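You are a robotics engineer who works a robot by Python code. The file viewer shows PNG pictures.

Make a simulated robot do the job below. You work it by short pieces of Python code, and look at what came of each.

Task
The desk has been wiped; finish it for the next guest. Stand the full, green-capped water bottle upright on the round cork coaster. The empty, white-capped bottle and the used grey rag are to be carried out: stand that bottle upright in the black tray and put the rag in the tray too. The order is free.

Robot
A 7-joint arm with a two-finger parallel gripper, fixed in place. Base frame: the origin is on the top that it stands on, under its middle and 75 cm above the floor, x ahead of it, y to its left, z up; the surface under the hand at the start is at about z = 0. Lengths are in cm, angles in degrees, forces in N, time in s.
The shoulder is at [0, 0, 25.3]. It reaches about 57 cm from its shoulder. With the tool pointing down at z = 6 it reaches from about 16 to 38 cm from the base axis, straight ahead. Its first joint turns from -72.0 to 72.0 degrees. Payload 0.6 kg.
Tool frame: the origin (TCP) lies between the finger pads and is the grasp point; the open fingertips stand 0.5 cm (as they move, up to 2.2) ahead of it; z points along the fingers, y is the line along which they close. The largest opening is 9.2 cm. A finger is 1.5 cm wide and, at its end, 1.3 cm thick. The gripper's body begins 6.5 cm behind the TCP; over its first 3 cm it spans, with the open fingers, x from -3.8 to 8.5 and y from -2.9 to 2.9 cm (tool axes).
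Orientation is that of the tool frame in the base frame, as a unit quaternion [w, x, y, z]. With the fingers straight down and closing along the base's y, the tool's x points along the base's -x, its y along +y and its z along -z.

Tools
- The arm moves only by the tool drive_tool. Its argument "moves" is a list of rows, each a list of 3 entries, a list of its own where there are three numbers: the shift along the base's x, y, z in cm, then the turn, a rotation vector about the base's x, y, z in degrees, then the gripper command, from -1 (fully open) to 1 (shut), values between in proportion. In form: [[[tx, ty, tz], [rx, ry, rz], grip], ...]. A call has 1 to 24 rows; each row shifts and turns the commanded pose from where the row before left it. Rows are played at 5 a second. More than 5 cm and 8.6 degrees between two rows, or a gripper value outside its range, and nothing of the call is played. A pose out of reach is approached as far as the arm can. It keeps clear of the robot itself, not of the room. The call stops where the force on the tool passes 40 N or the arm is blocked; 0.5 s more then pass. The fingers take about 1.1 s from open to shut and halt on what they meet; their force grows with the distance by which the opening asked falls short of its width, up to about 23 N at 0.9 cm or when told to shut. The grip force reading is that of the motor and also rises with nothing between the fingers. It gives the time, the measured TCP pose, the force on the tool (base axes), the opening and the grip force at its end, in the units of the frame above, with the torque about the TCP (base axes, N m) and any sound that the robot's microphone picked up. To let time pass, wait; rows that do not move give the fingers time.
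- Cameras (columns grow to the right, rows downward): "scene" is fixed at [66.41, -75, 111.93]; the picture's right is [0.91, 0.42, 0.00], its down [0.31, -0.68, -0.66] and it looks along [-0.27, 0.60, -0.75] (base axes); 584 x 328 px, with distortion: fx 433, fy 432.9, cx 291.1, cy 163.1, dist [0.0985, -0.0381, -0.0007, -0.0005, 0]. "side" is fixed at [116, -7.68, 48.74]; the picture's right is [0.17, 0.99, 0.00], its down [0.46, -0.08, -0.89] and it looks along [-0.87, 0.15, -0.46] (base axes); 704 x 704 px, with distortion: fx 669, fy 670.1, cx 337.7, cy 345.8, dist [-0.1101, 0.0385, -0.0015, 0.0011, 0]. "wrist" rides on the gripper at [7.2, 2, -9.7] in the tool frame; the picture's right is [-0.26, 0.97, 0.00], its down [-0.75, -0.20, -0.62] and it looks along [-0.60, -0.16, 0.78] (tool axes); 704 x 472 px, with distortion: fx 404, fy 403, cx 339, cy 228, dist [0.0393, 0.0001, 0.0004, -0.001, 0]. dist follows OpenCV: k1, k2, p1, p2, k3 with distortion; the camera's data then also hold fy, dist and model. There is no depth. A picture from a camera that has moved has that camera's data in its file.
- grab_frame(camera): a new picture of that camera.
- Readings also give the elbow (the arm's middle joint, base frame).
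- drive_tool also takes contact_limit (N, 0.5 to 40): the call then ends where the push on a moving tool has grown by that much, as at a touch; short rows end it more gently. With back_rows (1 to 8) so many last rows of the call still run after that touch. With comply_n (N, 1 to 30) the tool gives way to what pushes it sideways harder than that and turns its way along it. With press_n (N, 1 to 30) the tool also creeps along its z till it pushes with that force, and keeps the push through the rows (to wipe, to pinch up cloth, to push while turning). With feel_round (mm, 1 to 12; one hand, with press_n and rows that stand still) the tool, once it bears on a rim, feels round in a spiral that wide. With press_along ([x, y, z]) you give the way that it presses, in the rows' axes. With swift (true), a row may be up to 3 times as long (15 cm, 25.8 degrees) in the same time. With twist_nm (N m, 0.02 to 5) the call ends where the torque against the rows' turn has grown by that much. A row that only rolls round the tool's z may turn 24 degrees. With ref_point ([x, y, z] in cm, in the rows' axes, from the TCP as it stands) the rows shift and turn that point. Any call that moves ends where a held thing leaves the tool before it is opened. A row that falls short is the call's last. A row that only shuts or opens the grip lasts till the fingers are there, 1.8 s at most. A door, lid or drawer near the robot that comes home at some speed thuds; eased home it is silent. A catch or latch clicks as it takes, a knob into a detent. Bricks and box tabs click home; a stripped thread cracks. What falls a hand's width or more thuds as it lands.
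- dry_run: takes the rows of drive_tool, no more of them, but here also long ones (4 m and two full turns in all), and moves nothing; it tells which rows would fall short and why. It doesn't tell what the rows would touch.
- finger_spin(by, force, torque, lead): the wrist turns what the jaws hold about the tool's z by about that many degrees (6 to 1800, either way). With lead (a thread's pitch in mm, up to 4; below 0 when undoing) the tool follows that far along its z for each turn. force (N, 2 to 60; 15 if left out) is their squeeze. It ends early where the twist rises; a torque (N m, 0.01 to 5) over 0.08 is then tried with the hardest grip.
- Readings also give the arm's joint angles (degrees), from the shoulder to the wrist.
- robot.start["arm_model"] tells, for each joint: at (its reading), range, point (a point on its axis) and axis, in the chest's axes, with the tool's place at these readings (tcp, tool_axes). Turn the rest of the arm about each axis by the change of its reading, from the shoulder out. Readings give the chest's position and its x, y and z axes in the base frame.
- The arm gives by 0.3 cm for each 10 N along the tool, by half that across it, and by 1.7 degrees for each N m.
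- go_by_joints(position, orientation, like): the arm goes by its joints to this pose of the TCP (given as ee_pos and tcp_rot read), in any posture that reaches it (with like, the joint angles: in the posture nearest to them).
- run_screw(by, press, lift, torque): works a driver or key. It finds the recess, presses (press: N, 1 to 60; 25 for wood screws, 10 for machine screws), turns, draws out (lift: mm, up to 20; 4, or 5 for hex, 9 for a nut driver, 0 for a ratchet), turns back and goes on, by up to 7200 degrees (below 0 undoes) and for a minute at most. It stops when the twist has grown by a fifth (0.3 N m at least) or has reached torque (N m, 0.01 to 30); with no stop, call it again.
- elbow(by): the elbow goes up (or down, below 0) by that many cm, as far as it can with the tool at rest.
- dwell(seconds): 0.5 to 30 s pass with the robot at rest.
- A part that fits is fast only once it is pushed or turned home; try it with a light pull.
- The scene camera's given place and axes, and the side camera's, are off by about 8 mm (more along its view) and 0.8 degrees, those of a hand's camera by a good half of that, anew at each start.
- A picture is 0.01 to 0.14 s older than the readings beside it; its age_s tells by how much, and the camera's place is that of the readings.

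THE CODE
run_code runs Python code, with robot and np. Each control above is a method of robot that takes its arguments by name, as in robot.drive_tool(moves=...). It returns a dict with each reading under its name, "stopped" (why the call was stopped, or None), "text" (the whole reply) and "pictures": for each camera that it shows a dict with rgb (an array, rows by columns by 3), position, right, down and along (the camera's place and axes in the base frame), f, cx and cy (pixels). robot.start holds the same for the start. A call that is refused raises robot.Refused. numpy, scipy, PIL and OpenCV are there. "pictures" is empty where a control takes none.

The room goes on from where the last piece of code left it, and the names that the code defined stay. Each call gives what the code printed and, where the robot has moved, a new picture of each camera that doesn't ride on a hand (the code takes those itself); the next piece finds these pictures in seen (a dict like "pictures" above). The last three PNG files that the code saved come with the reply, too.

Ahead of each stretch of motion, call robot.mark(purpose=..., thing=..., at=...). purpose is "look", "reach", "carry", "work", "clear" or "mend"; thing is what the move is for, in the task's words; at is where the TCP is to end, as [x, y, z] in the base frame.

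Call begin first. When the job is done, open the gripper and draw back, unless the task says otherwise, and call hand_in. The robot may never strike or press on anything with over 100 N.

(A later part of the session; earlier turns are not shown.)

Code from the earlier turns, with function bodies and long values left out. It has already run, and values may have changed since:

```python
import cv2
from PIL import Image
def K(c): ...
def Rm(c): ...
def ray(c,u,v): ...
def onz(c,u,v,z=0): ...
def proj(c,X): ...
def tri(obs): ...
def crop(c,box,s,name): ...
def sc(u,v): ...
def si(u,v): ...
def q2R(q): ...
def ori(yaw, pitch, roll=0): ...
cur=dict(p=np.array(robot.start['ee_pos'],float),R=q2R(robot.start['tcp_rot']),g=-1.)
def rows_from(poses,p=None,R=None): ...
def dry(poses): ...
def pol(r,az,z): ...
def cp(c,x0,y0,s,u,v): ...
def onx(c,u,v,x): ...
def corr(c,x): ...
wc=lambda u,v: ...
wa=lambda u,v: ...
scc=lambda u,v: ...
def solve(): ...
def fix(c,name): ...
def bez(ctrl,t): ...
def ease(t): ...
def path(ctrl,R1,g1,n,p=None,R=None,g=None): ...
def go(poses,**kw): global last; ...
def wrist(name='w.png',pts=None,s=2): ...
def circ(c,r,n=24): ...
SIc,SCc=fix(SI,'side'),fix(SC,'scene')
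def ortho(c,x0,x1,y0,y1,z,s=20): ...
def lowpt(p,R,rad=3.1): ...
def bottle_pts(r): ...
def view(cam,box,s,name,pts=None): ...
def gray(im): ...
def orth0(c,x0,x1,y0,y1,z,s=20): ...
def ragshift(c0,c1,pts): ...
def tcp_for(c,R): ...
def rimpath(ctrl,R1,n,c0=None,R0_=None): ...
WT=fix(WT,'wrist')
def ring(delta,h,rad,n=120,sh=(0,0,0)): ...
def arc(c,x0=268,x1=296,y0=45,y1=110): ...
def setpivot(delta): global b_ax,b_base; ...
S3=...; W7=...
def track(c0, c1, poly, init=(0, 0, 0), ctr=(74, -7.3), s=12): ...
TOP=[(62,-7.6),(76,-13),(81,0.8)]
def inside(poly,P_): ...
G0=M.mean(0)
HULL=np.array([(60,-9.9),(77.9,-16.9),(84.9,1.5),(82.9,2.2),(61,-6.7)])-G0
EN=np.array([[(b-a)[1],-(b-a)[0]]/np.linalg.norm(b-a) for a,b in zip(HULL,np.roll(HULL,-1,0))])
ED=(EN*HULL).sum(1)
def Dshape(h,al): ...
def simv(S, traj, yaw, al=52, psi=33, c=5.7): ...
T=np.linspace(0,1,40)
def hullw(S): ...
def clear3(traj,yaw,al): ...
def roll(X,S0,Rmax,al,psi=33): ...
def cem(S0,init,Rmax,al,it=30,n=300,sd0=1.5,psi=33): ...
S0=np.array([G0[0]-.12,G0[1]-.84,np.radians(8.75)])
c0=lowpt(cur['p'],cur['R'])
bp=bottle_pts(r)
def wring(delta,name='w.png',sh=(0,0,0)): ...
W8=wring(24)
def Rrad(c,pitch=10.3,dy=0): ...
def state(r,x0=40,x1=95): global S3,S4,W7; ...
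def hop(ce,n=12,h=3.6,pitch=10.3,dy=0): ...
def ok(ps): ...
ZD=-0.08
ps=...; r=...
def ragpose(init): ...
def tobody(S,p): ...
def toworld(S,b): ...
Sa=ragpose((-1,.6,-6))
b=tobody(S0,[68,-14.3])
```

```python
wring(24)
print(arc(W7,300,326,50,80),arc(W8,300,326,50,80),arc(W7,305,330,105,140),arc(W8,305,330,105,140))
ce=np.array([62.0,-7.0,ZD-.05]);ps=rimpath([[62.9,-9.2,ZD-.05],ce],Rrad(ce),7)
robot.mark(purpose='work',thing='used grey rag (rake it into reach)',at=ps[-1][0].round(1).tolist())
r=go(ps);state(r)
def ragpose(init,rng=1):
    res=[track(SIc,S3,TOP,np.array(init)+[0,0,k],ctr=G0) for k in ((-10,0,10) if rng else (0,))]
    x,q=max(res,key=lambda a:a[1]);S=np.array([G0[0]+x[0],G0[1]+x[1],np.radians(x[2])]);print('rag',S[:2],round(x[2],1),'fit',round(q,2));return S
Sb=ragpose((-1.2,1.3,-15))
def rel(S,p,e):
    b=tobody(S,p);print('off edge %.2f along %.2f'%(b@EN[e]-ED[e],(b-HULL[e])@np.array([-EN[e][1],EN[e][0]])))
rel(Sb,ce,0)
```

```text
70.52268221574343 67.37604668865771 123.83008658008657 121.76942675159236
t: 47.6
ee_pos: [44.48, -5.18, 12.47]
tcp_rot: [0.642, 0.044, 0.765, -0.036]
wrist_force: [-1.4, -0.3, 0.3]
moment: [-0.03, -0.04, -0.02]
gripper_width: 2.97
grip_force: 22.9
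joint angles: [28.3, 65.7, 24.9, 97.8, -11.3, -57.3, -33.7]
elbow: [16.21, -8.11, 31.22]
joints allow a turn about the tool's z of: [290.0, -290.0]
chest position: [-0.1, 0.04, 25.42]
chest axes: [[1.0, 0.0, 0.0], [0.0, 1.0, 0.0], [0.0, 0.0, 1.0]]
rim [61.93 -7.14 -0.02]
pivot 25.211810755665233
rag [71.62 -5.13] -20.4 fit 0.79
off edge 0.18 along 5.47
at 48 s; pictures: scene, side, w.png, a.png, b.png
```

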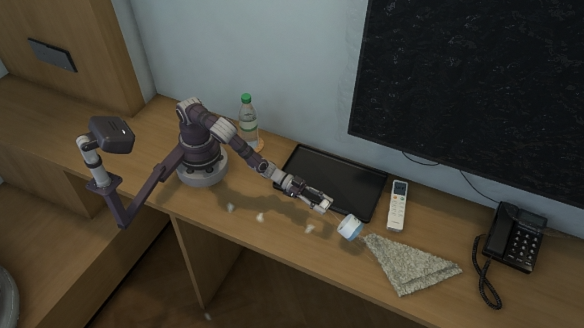

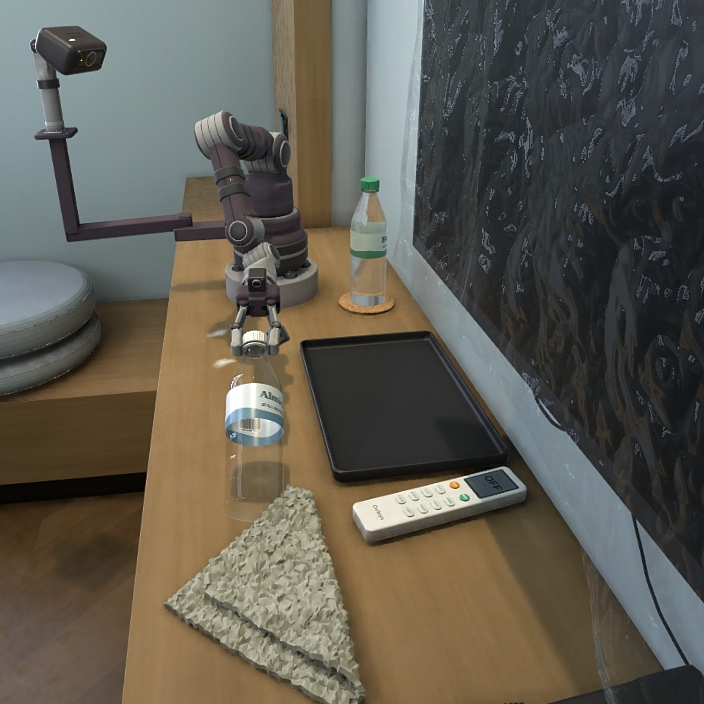

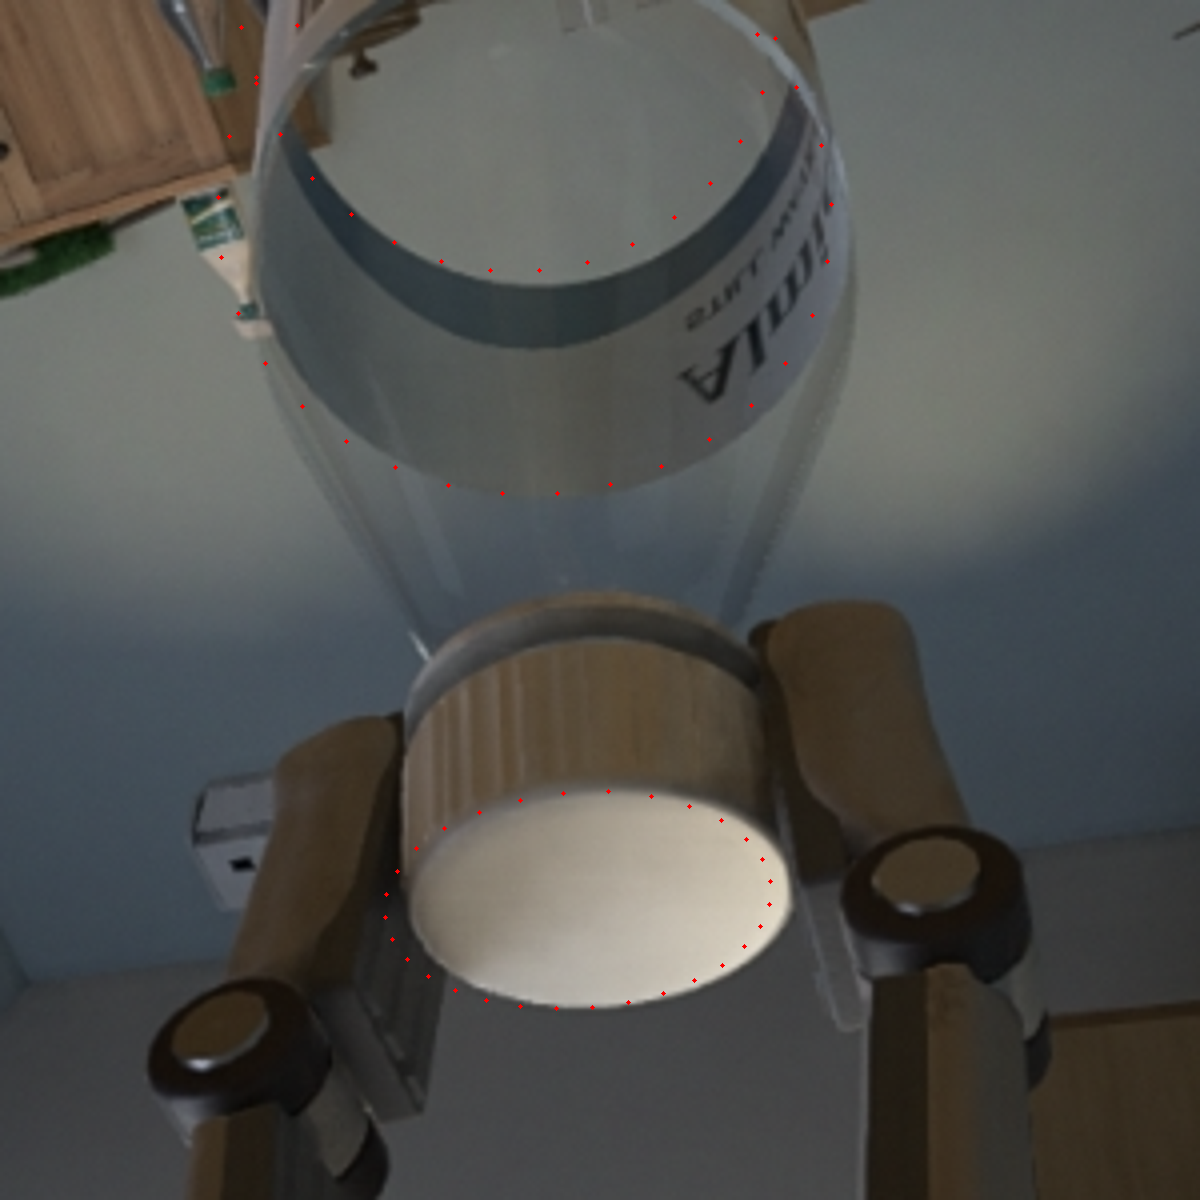

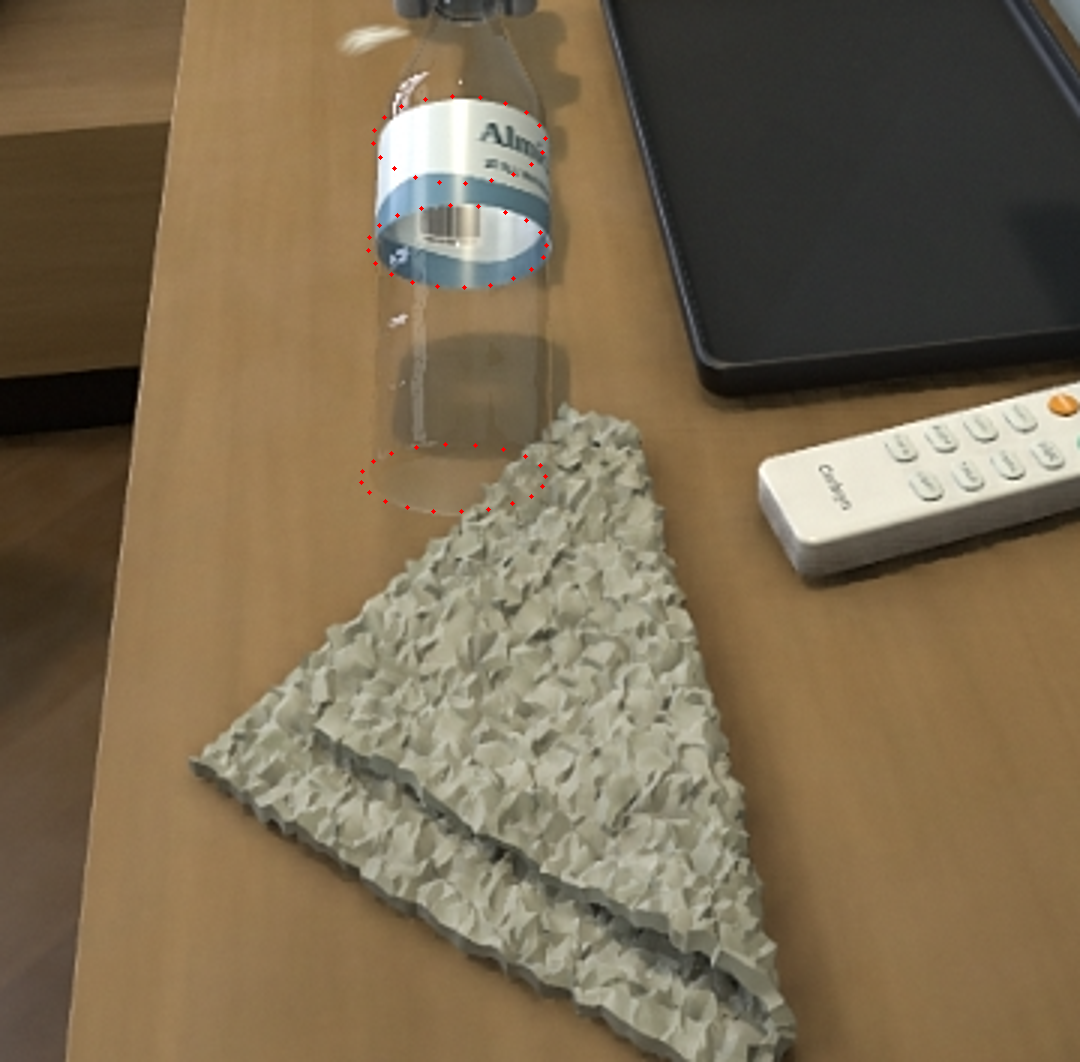

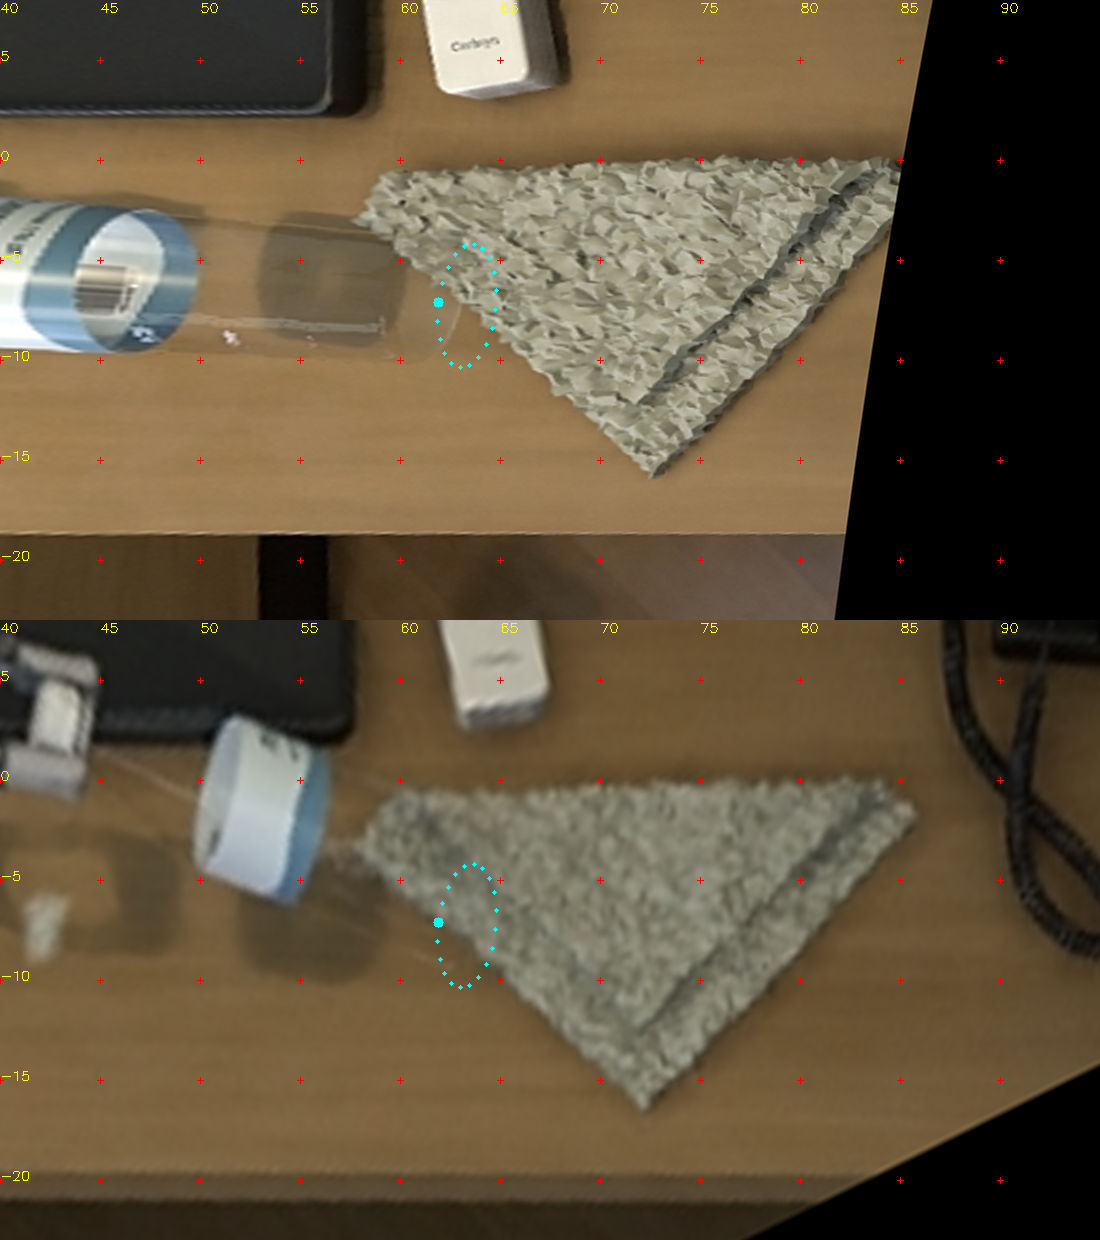

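```python
EH=np.array([.04,.04,.2,.25,.1])
def cont(ce):
    tr=np.array([bez([[62,-7],ce],t) for t in T])[None];S,_,_=simv(Sb[None],tr,np.arctan2(tr[...,1],tr[...,0]),62,60);return S[0]
def roll(X,S0,Rmax,al,psi=33):
    n=len(X);S=np.tile(S0,(n,1));cost=np.zeros(n);Ss=[];Tt=np.linspace(0,1,50)[None,:,None]
    for i in range(X.shape[1]):
        a,b,c_=X[:,i,None,0:2],X[:,i,None,2:4],X[:,i,None,4:6];tr=(1-Tt)**2*a+2*Tt*(1-Tt)*b+Tt**2*c_
        yaw=np.arctan2(tr[...,1],tr[...,0])
        S,p0,h=simv(S,tr,yaw,al,psi);Ss.append(S)
        hx,hy=hullw(h[1::3])
        cost+=20*np.maximum(p0,0)+20*np.maximum(np.linalg.norm(tr,axis=2).max(1)-Rmax,0)+20*np.maximum(.7-clear3(tr[:,::3],yaw[:,::3],al),0)+10*np.maximum(-18.3-tr[...,1].min(1),0)
        cost+=10*np.maximum((hy-np.where(hx<58.5,2.,3.))*(hx<68.5),0).max((0,2))+10*np.maximum(-20-hy,0).max((0,2))+.02*np.linalg.norm(np.diff(tr,axis=1),axis=2).sum(1)
    return cost+np.maximum(np.hypot(S[:,0],S[:,1]),46),Ss
for ce in([62,-6.99],[61.0,-4.8],[60.8,-3.6]):
    S_=cont(ce);print('cont',ce,S_[:2],np.degrees(S_[2]),np.array(hullw(S_)).T[[0,1,4]].round(1).tolist())
    cem(S_,[[72.3,1.6,68,-2,65,-6],[69,-17,63,-12,59,-6],[71,1,63,-2,55,-8]],72.5,63,it=70,n=300,psi=48)
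    cem(S_,[[72.3,1.6,68,-2,65,-6],[69,-17,63,-12,59,-6],[70,-13,62,-10,52,-8]],72.5,63,it=70,n=300,psi=48)
```

```text
cont [62, -6.99] [71.81 -5.06] -21.241292630651646 [[58.3, -3.0], [72.4, -16.0], [60.4, -0.3]]
R 72.5 cost [63.96]
[72.23  1.23 66.22 -2.29 64.62 -5.36] -> [69.18 -9.42] 14
[ 67.18 -17.84  61.37 -13.69  59.31  -5.36] -> [68.25 -5.12] -40
[72.38  0.12 60.17 -2.05 54.24 -7.73] -> [ 62.19 -10.42] 5
R 72.5 cost [63.97]
[72.49  1.18 66.81 -2.39 64.08 -6.09] -> [68.91 -9.92] 14
[ 70.1  -18.3   74.62  -3.31  60.58  -3.22] -> [63.11  4.84] 15
[ 61.2  -15.04  60.7  -15.24  60.62 -14.82] -> [63.11  4.84] 15
cont [61.0, -4.8] [71.71 -4.75] -26.860142423111146 [[58.4, -1.3], [71.2, -15.7], [60.8, 1.1]]
R 72.5 cost [63.02]
[72.36  1.42 66.26 -1.47 64.8  -4.78] -> [68.46 -9.54] 13
[ 68.47 -17.81  61.8  -13.32  58.29  -6.45] -> [67.01 -4.74] -32
[72.39  0.68 58.98 -2.38 54.69 -6.77] -> [ 61.26 -10.28] 4
R 72.5 cost [62.85]
[72.47  1.41 66.61 -1.77 63.55 -5.83] -> [68.34 -9.77] 13
[ 70.13 -18.3   74.07  -5.12  59.02  -3.95] -> [62.03  3.96] 10
[ 59.44 -14.22  59.28 -14.79  58.9  -14.2 ] -> [62.03  3.96] 10
cont [60.8, -3.6] [71.68 -4.54] -30.640452342275196 [[58.7, -0.3], [70.5, -15.4], [61.1, 2.0]]
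R 72.5 cost [62.62]
[72.42  1.62 66.3  -1.11 64.5  -4.79] -> [68.   -9.65] 12
[ 67.8  -17.97  60.97 -12.39  58.29  -6.92] -> [66.66 -4.72] -31
[72.46  0.66 60.39 -1.42 53.66 -7.46] -> [ 60.81 -10.49] 6
R 72.5 cost [62.3]
[72.46  1.6  66.35 -1.26 63.49 -5.52] -> [67.98 -9.69] 13
[ 70.13 -18.29  73.73  -6.11  57.83  -4.29] -> [61.48  3.47] 8
[ 60.44 -15.59  60.52 -14.4   61.87 -14.02] -> [61.48  3.47] 8
at 48 s; pictures: none, as the robot has not moved
```

```python
setpivot(25.1)
c0=lowpt(cur['p'],cur['R']);print(c0)
ce=np.array([61.2,-4.2,c0[2]-.08]);ps=rimpath([[61.4,-5.6,c0[2]-.08],ce],Rrad(ce),5)
r=go(ps);state(r);Sc=ragpose((-2,2.4,-30));rel(Sc,ce,0)
print(np.array(hullw(Sc)).T)
for x in(70,72.5):
    for y in (1,1.5,2): print(x,y,end=' ');rel(Sc,[x,y],3)
```

```text
[62.23 -7.03  0.2 ]
t: 48.9
ee_pos: [43.44, -3.08, 12.37]
tcp_rot: [0.641, 0.028, 0.767, -0.021]
wrist_force: [0.1, -0.2, 0.8]
moment: [-0.01, -0.08, -0.06]
gripper_width: 2.97
grip_force: 22.9
joint angles: [26.3, 64.4, 23.7, 102.7, -13.9, -60.6, -35.2]
elbow: [16.6, -7.1, 31.61]
joints allow a turn about the tool's z of: [290.0, -290.0]
chest position: [-0.1, 0.04, 25.42]
chest axes: [[1.0, 0.0, 0.0], [0.0, 1.0, 0.0], [0.0, 0.0, 1.0]]
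rim [61.14 -4.27  0.13]
pivot 25.726691790803272
rag [71.26 -4.36] -28.1 fit 0.73
off edge -0.08 along 4.73
[[ 58.06  -0.66]
 [ 70.56 -15.26]
 [ 85.39  -2.31]
 [ 83.96  -0.75]
 [ 60.45   1.69]]
70 1 off edge 0.30 along 14.06
70 1.5 off edge 0.80 along 14.12
70 2 off edge 1.29 along 14.17
72.5 1 off edge 0.56 along 11.58
72.5 1.5 off edge 1.05 along 11.63
72.5 2 off edge 1.55 along 11.68
at 49 s; pictures: scene, side, a.png, b.png
```

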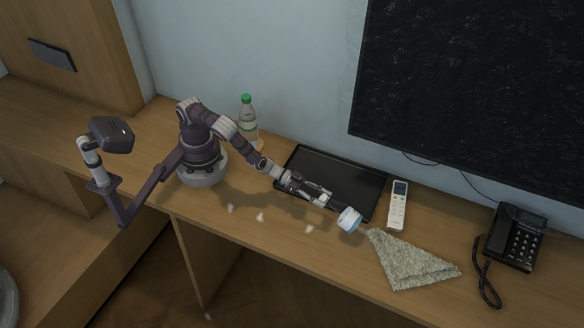

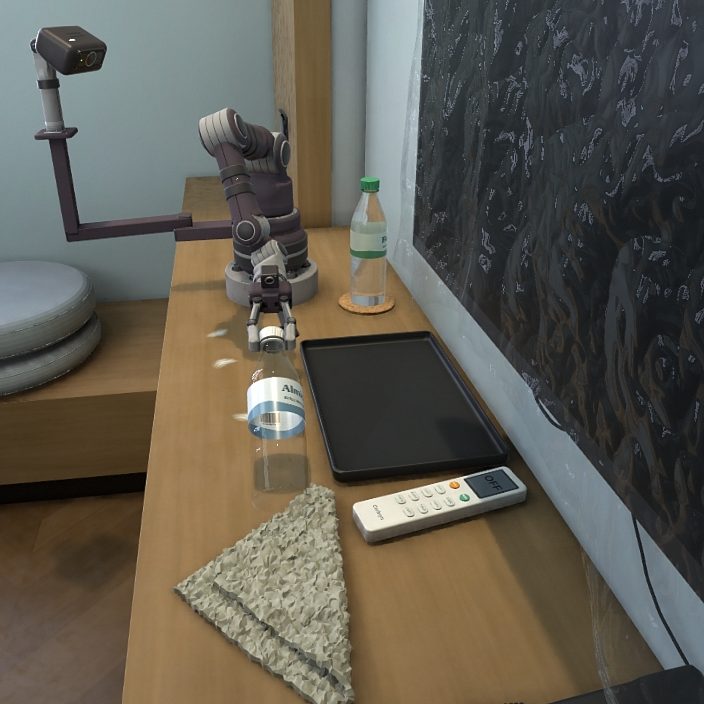

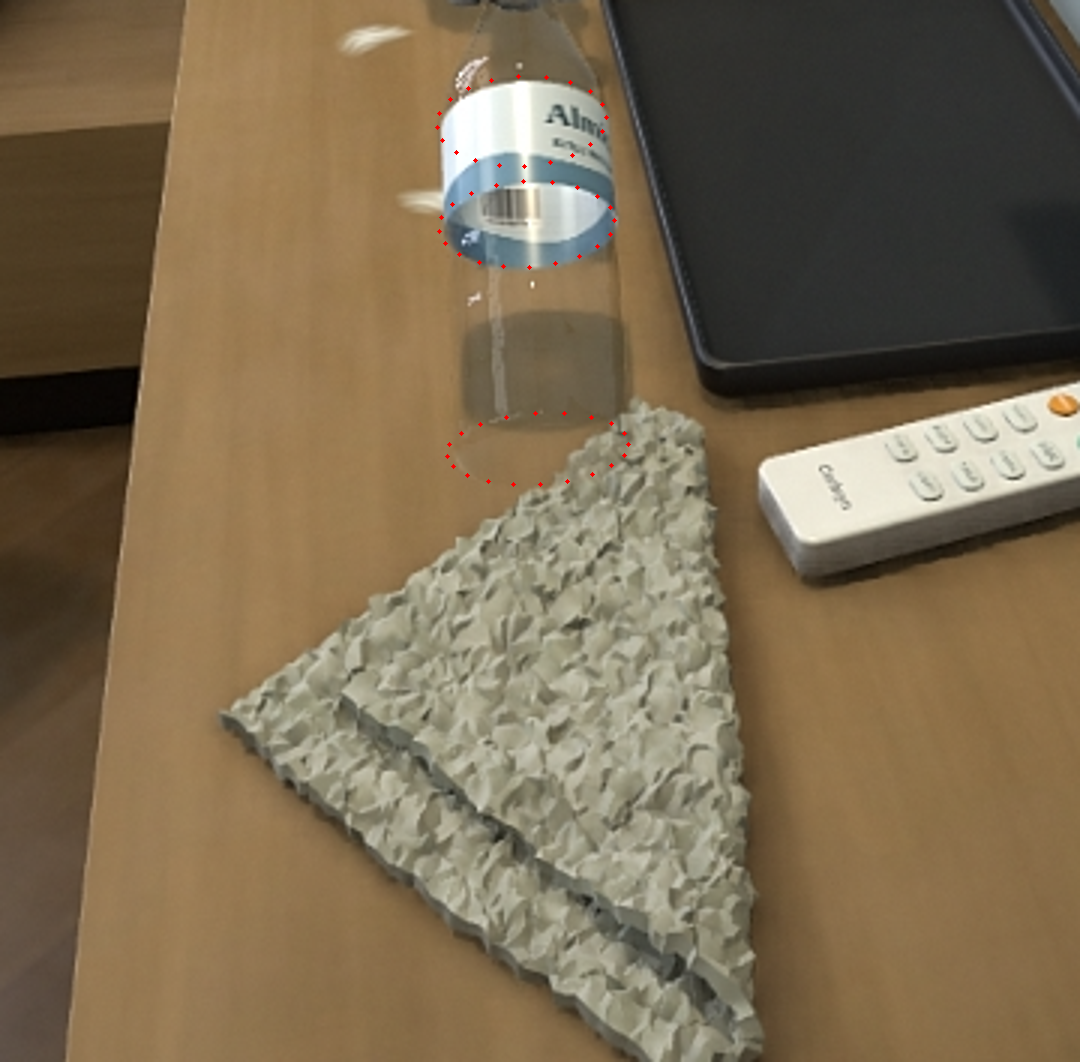

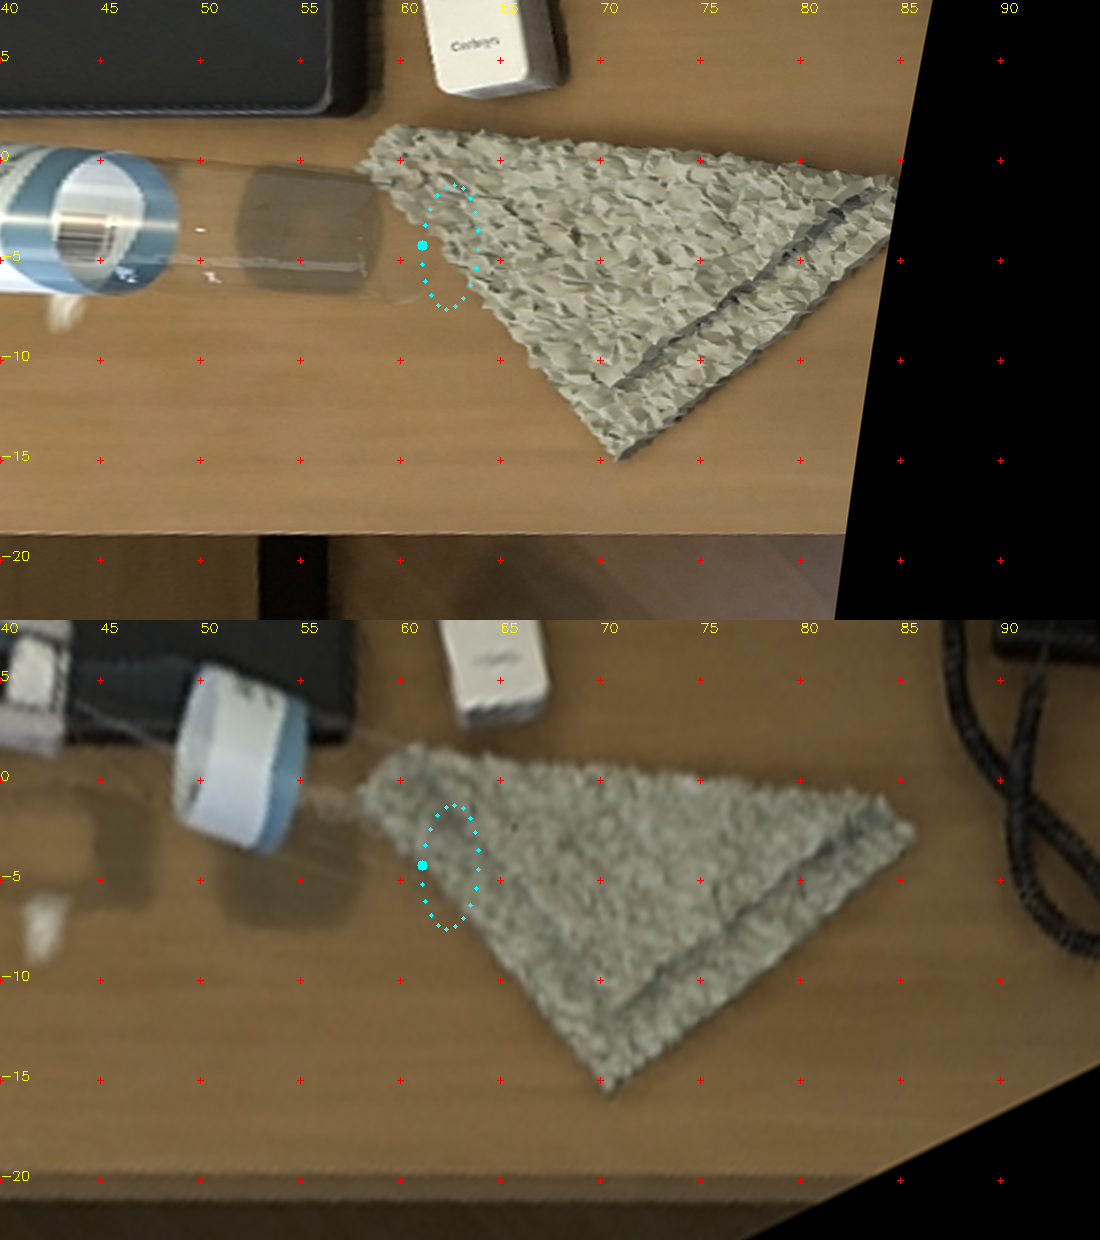

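```python
setpivot(25.6)
ps=hop([72.7,1.15,0.0],n=14,h=4.2,pitch=11)
print(ps[-1][0],clear3(np.array([[[72.7,1.3],[71.5,.7],[70,0]]]),np.zeros((1,3))+.016,62.8))
if ok(ps):
    robot.mark(purpose='reach',thing='used grey rag (its fold, with the bottle rim)',at=ps[-1][0].round(1).tolist())
    r=go(ps)
    if not r['stopped']:
        ce=np.array([66.9,-2.6,0.0]);ps=rimpath([[69.6,-0.3,0.0],ce],Rrad(ce,11),9)
        robot.mark(purpose='work',thing='used grey rag (rake it into reach)',at=ps[-1][0].round(1).tolist())
        r=go(ps)
    state(r);Sd=ragpose((-4.3,-.2,-8));rel(Sc,[72.7,1.15],3);rel(Sd,ce,3)
```

```text
[55.02  0.85 12.33] [1.17]
t: 52.3
ee_pos: [54.85, 0.67, 12.22]
tcp_rot: [0.638, -0.007, 0.77, 0.007]
wrist_force: [-0.3, 0.1, 0.9]
moment: [0.04, -0.17, 0.05]
gripper_width: 2.97
grip_force: 22.4
joint angles: [6.1, 93.9, 29.2, 25.2, -2.9, -15.6, -31.1]
elbow: [18.68, -1.03, 22.2]
joints allow a turn about the tool's z of: [320.0, -320.0]
chest position: [-0.1, 0.04, 25.42]
chest axes: [[1.0, 0.0, 0.0], [0.0, 1.0, 0.0], [0.0, 0.0, 1.0]]
t: 54.5
ee_pos: [49.25, -2.02, 12.33]
tcp_rot: [0.637, 0.014, 0.77, -0.013]
wrist_force: [0.5, 1.3, 0.0]
moment: [0.01, -0.08, 0.02]
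gripper_width: 2.97
grip_force: 22.7
joint angles: [21.9, 73.8, 29.7, 77.0, -5.6, -43.8, -33.9]
elbow: [17.94, -5.96, 28.62]
joints allow a turn about the tool's z of: [290.0, -290.0]
chest position: [-0.1, 0.04, 25.42]
chest axes: [[1.0, 0.0, 0.0], [0.0, 1.0, 0.0], [0.0, 0.0, 1.0]]
rim [66.96 -2.7   0.06]
Traceback (most recent call last):
  File "code32", line 12, in <module>
    state(r);Sd=ragpose((-4.3,-.2,-8));rel(Sc,[72.7,1.15],3);rel(Sd,ce,3)
    ~~~~~^^^
  File "code27", line 6, in state
    W7=robot.grab_frame(camera='wrist')['pictures']['wrist'];print('pivot',24+(arc(W7,300,326,50,80)-arc(W8,300,326,50,80))/3.5)
                                                                               ~~~^^^^^^^^^^^^^^^^^^
  File "code20", line 15, in arc
    w=d[max(i-2,0):i+3];return y0+1+(w*np.arange(max(i-2,0),i+3)).sum()/w.sum()
                                     ~^~~~~~~~~~~~~~~~~~~~~~~~~~
ValueError: operands could not be broadcast together with shapes (4,) (5,)
at 54 s; pictures: scene, side
```

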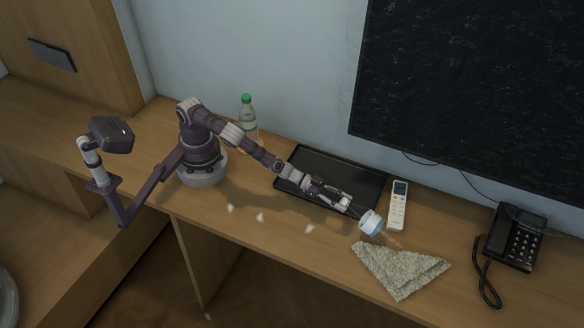

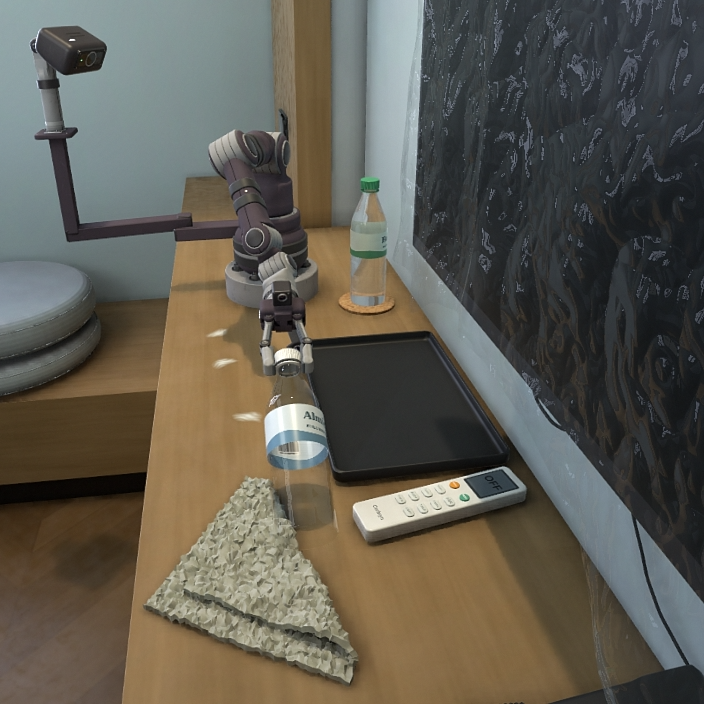

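```python
def pivot(c):
    g=c['rgb'][45:125,302:328].astype(float).mean((1,2));d=g[:-2]-g[2:];i=d[2:-2].argmax()+2;w=np.maximum(d[i-2:i+3],0);y=46+(w*np.arange(i-2,i+3)).sum()/w.sum()
    ds=np.arange(15,45,1.);ys=[proj(WT,ring(x,8.75,3.2))[:,1].max() for x in ds];return float(np.interp(y,ys,ds))
print(pivot(W8))
def state(r,x0=35,x1=90):
    global S3,S4,W7,PV
    W7=robot.grab_frame(camera='wrist')['pictures']['wrist'];PV=pivot(W7)-pivot(W8)+24;print('pivot',PV);setpivot(PV)
    bp=bottle_pts(r);lp=lowpt(np.array(r['ee_pos']),q2R(r['tcp_rot']));print('rim',lp)
    S3=view('side',(100,320,460,704),3,'a.png',bp);S4=fix(robot.grab_frame(camera='scene')['pictures']['scene'],'scene')
    ims=[ortho(c,x0,x1,-23,8,.8) for c in (S3,S4)]
    for im in ims:
        cv2.circle(im,(int((lp[0]-x0)*20),int((8-lp[1])*20)),5,(0,255,255),-1)
        for q in bp[:20]: cv2.circle(im,(int((q[0]-x0)*20),int((8-q[1])*20)),2,(0,255,255),-1)
    Image.fromarray(np.vstack(ims)).save('b.png')
state(r);wring(PV);Sd=ragpose((-5.5,-.6,-8));rel(Sc,[72.7,1.15],3);rel(Sd,lowpt(cur['p'],cur['R']),3)
```

```text
23.98013386609264
pivot 26.652191915594305
rim [67.18 -2.7   0.38]
rag [69.5  -7.21] -9.6 fit 0.86
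off edge 0.73 along 11.39
off edge 0.11 along 13.58
at 54 s; pictures: a.png, b.png, w.png
```

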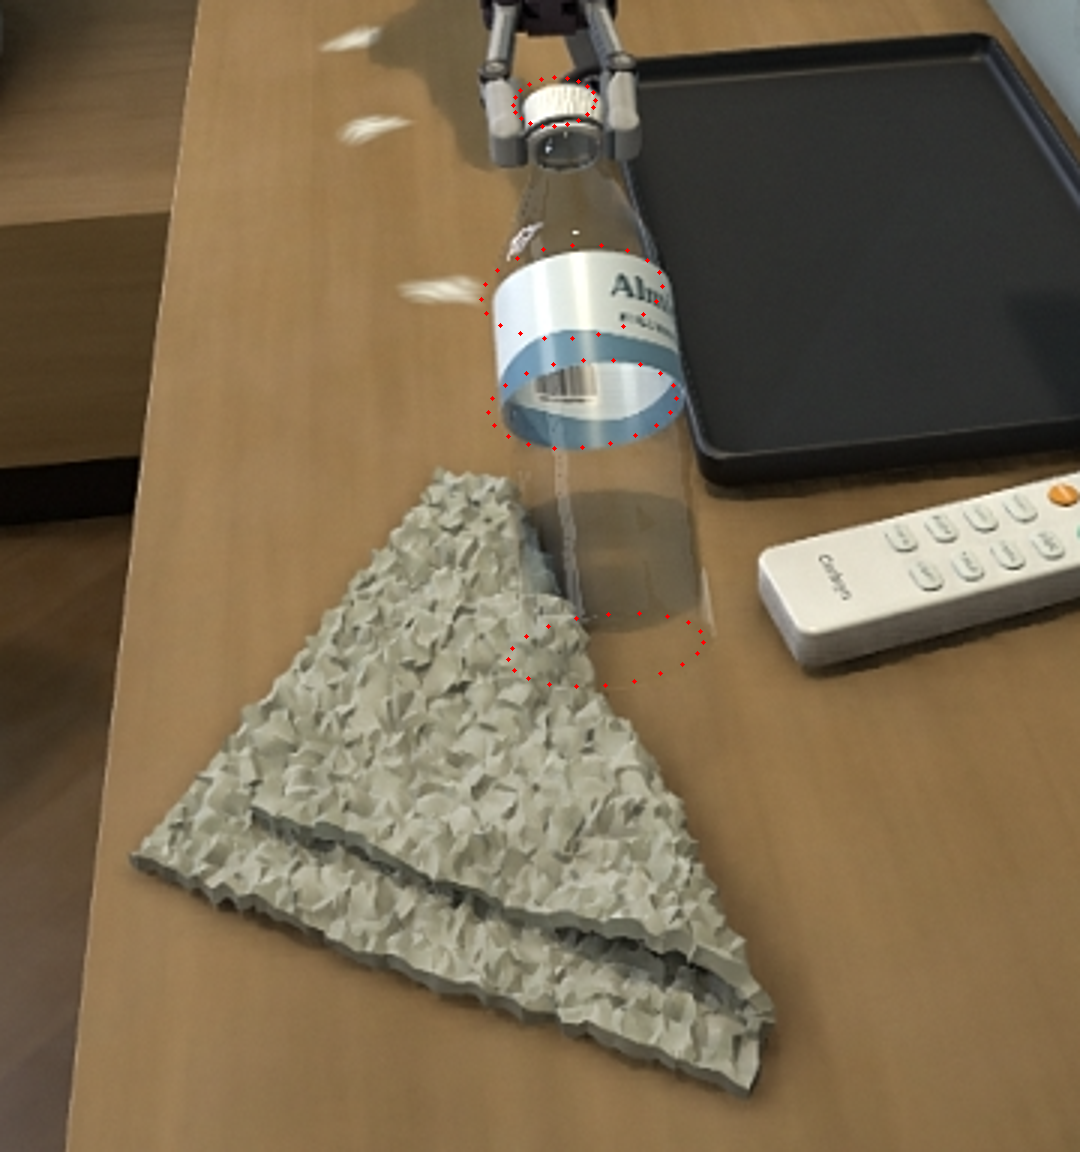

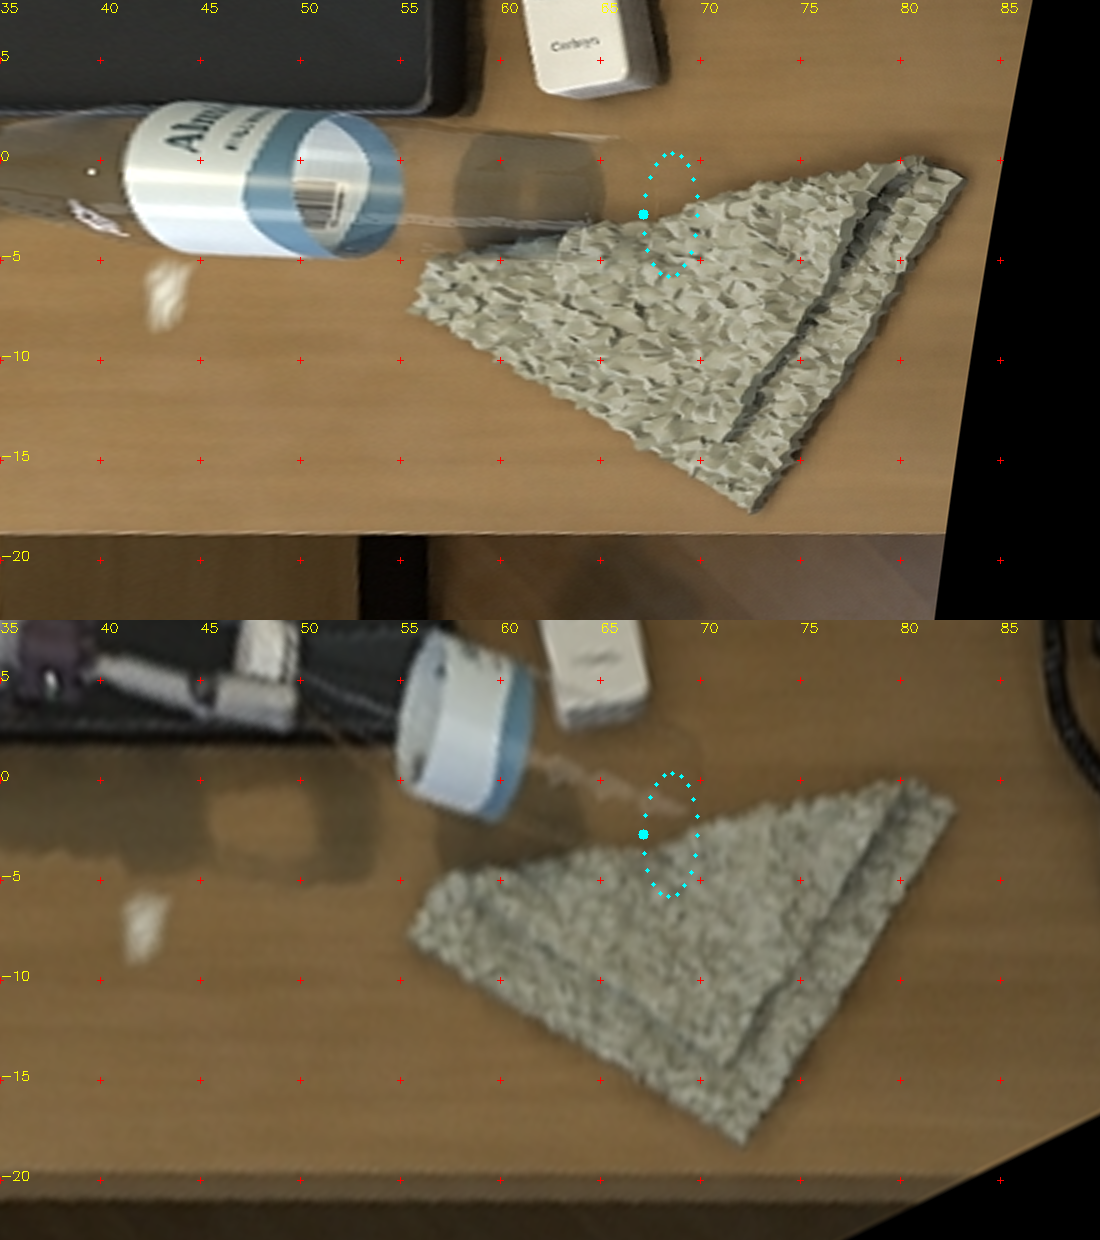

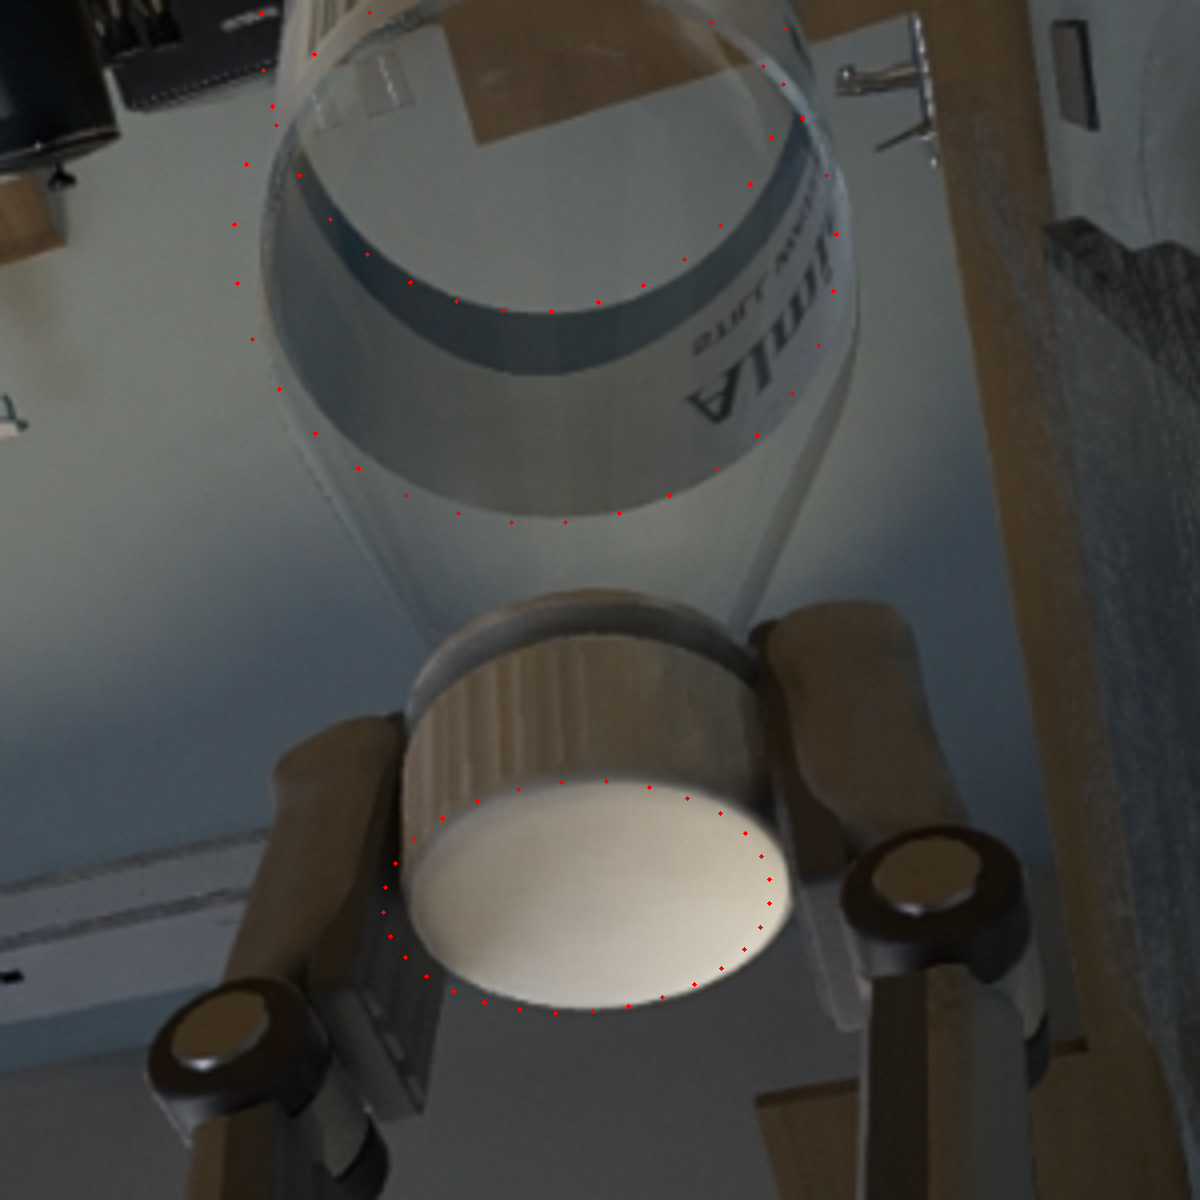

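```python
EH=np.array([.03,.03,.1,.06,.1])
for psi in (38,50):
    cem(Sd,[[64,-13.3,60,-9,57.5,-4.5],[73,.8,67,-2.5,62,-7],[71,-11,62,-10,53,-8]],73.0,63,it=80,n=300,psi=psi,sd0=1.)
print(np.array(hullw(Sd)).T)
for p in([62,-12],[64,-13.3],[66,-14.5]): rel(Sd,p,0)
for rr,pt in((73,12),(73.2,11),(73.3,10)):
    R_=ori(.5,pt);p_=tcp_for([rr,.7,0],R_);print(p_);dry([(p_+[-2,0,3],R_,1),(p_,R_,1)])
```

```text
R 73.0 cost [51.86]
[ 66.13 -14.61  60.43  -6.22  59.07  -2.54] -> [69.68 -4.46] -36
[73.    0.41 68.12 -2.55 58.01 -5.52] -> [64.96 -9.64] -10
[ 71.77 -13.44  73.48  -7.63  51.8   -8.91] -> [45.83 -3.57] -25
R 73.0 cost [46.73]
[ 61.45 -11.82  59.76  -8.15  59.9   -4.71] -> [69.35 -5.39] -39
[71.67 -0.32 65.89 -1.45 62.97 -4.7 ] -> [ 64.25 -10.12] 1
[ 72.04 -11.62  62.11  -9.82  53.08  -9.3 ] -> [45.4  -7.23] -3
[[ 55.81  -7.89]
 [ 72.29 -17.77]
 [ 82.25  -0.79]
 [ 80.4    0.23]
 [ 57.32  -4.9 ]]
off edge 0.34 along 7.42
off edge 0.43 along 9.81
off edge 0.43 along 12.14
[55.31  0.53 12.32]
every row is in reach
[55.3   0.52 12.01]
would fall short: row 2 (row 2: the arm is stretched; short by 0.5 cm and 0.0 degrees; no clear posture reaches the last pose from here)
[55.19  0.52 11.7 ]
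would fall short: row 2 (row 2: the arm is stretched; short by 0.5 cm and 0.0 degrees; no clear posture reaches the last pose from here)
at 54 s; pictures: scene, side
```

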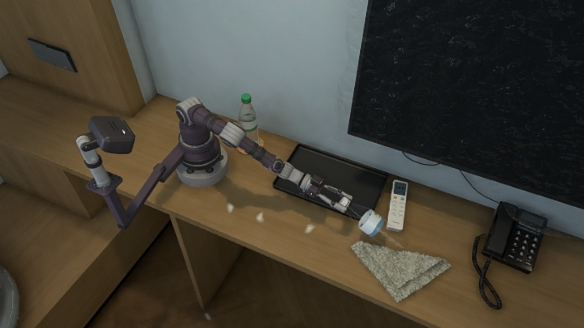

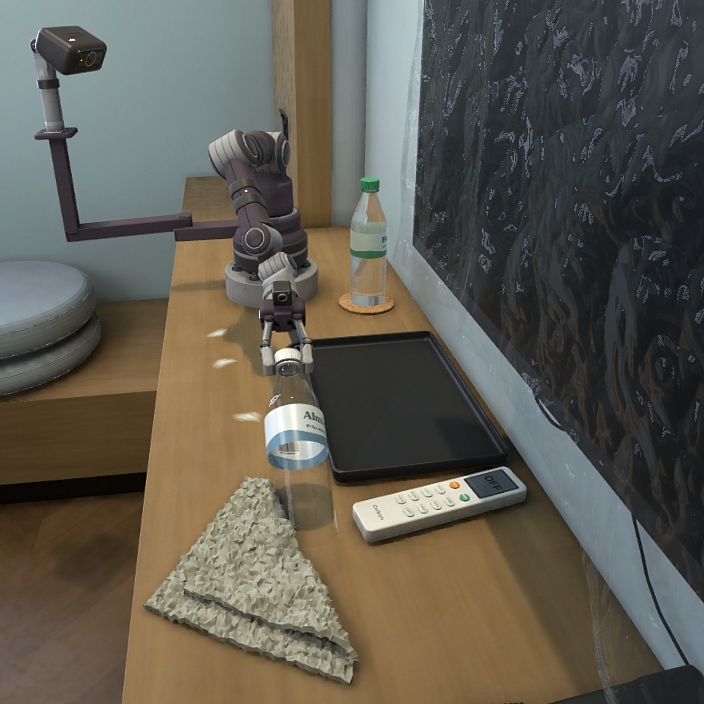

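```python
ps=hop([62.1,-12.35,-0.03],n=12,pitch=13)
if ok(ps):
    robot.mark(purpose='reach',thing='used grey rag (its outer edge, with the bottle rim)',at=ps[-1][0].round(1).tolist())
    r=go(ps)
    if not r['stopped']:
        ce=np.array([58.9,-3.9,-0.15]);ps=rimpath([[59.3,-8.2,-0.08],ce],Rrad(ce,13),11)
        robot.mark(purpose='work',thing='used grey rag (rake it into reach)',at=ps[-1][0].round(1).tolist())
        r=go(ps)
    state(r);Se=ragpose((-4.8,2,-33));rel(Se,ce,0);print(np.array(hullw(Se)).T)
```

```text
t: 57.5
ee_pos: [44.89, -9.1, 12.59]
tcp_rot: [0.619, 0.079, 0.779, -0.063]
wrist_force: [-0.2, 0.4, 1.3]
moment: [-0.08, -0.18, -0.03]
gripper_width: 2.97
grip_force: 23.0
joint angles: [33.4, 65.2, 28.4, 94.3, -3.8, -50.8, -29.9]
elbow: [15.52, -9.02, 31.52]
joints allow a turn about the tool's z of: [290.0, -290.0]
chest position: [-0.1, 0.04, 25.42]
chest axes: [[1.0, 0.0, 0.0], [0.0, 1.0, 0.0], [0.0, 0.0, 1.0]]
t: 60.1
ee_pos: [41.31, -2.87, 12.41]
tcp_rot: [0.624, 0.026, 0.781, -0.023]
wrist_force: [0.4, -0.8, 0.4]
moment: [-0.03, -0.13, -0.03]
gripper_width: 2.97
grip_force: 22.7
joint angles: [29.9, 60.9, 27.3, 111.6, -11.6, -62.6, -36.3]
elbow: [15.84, -7.98, 32.77]
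joints allow a turn about the tool's z of: [290.0, -290.0]
chest position: [-0.1, 0.04, 25.42]
chest axes: [[1.0, 0.0, 0.0], [0.0, 1.0, 0.0], [0.0, 0.0, 1.0]]
pivot 28.02713423687858
rim [59.09 -4.12  0.26]
rag [67.93 -4.36] -37.1 fit 0.58
off edge -0.17 along 6.28
[[ 55.47   1.37]
 [ 65.52 -15.02]
 [ 82.21  -4.57]
 [ 81.03  -2.81]
 [ 58.2    3.32]]
at 60 s; pictures: scene, side, a.png, b.png
```

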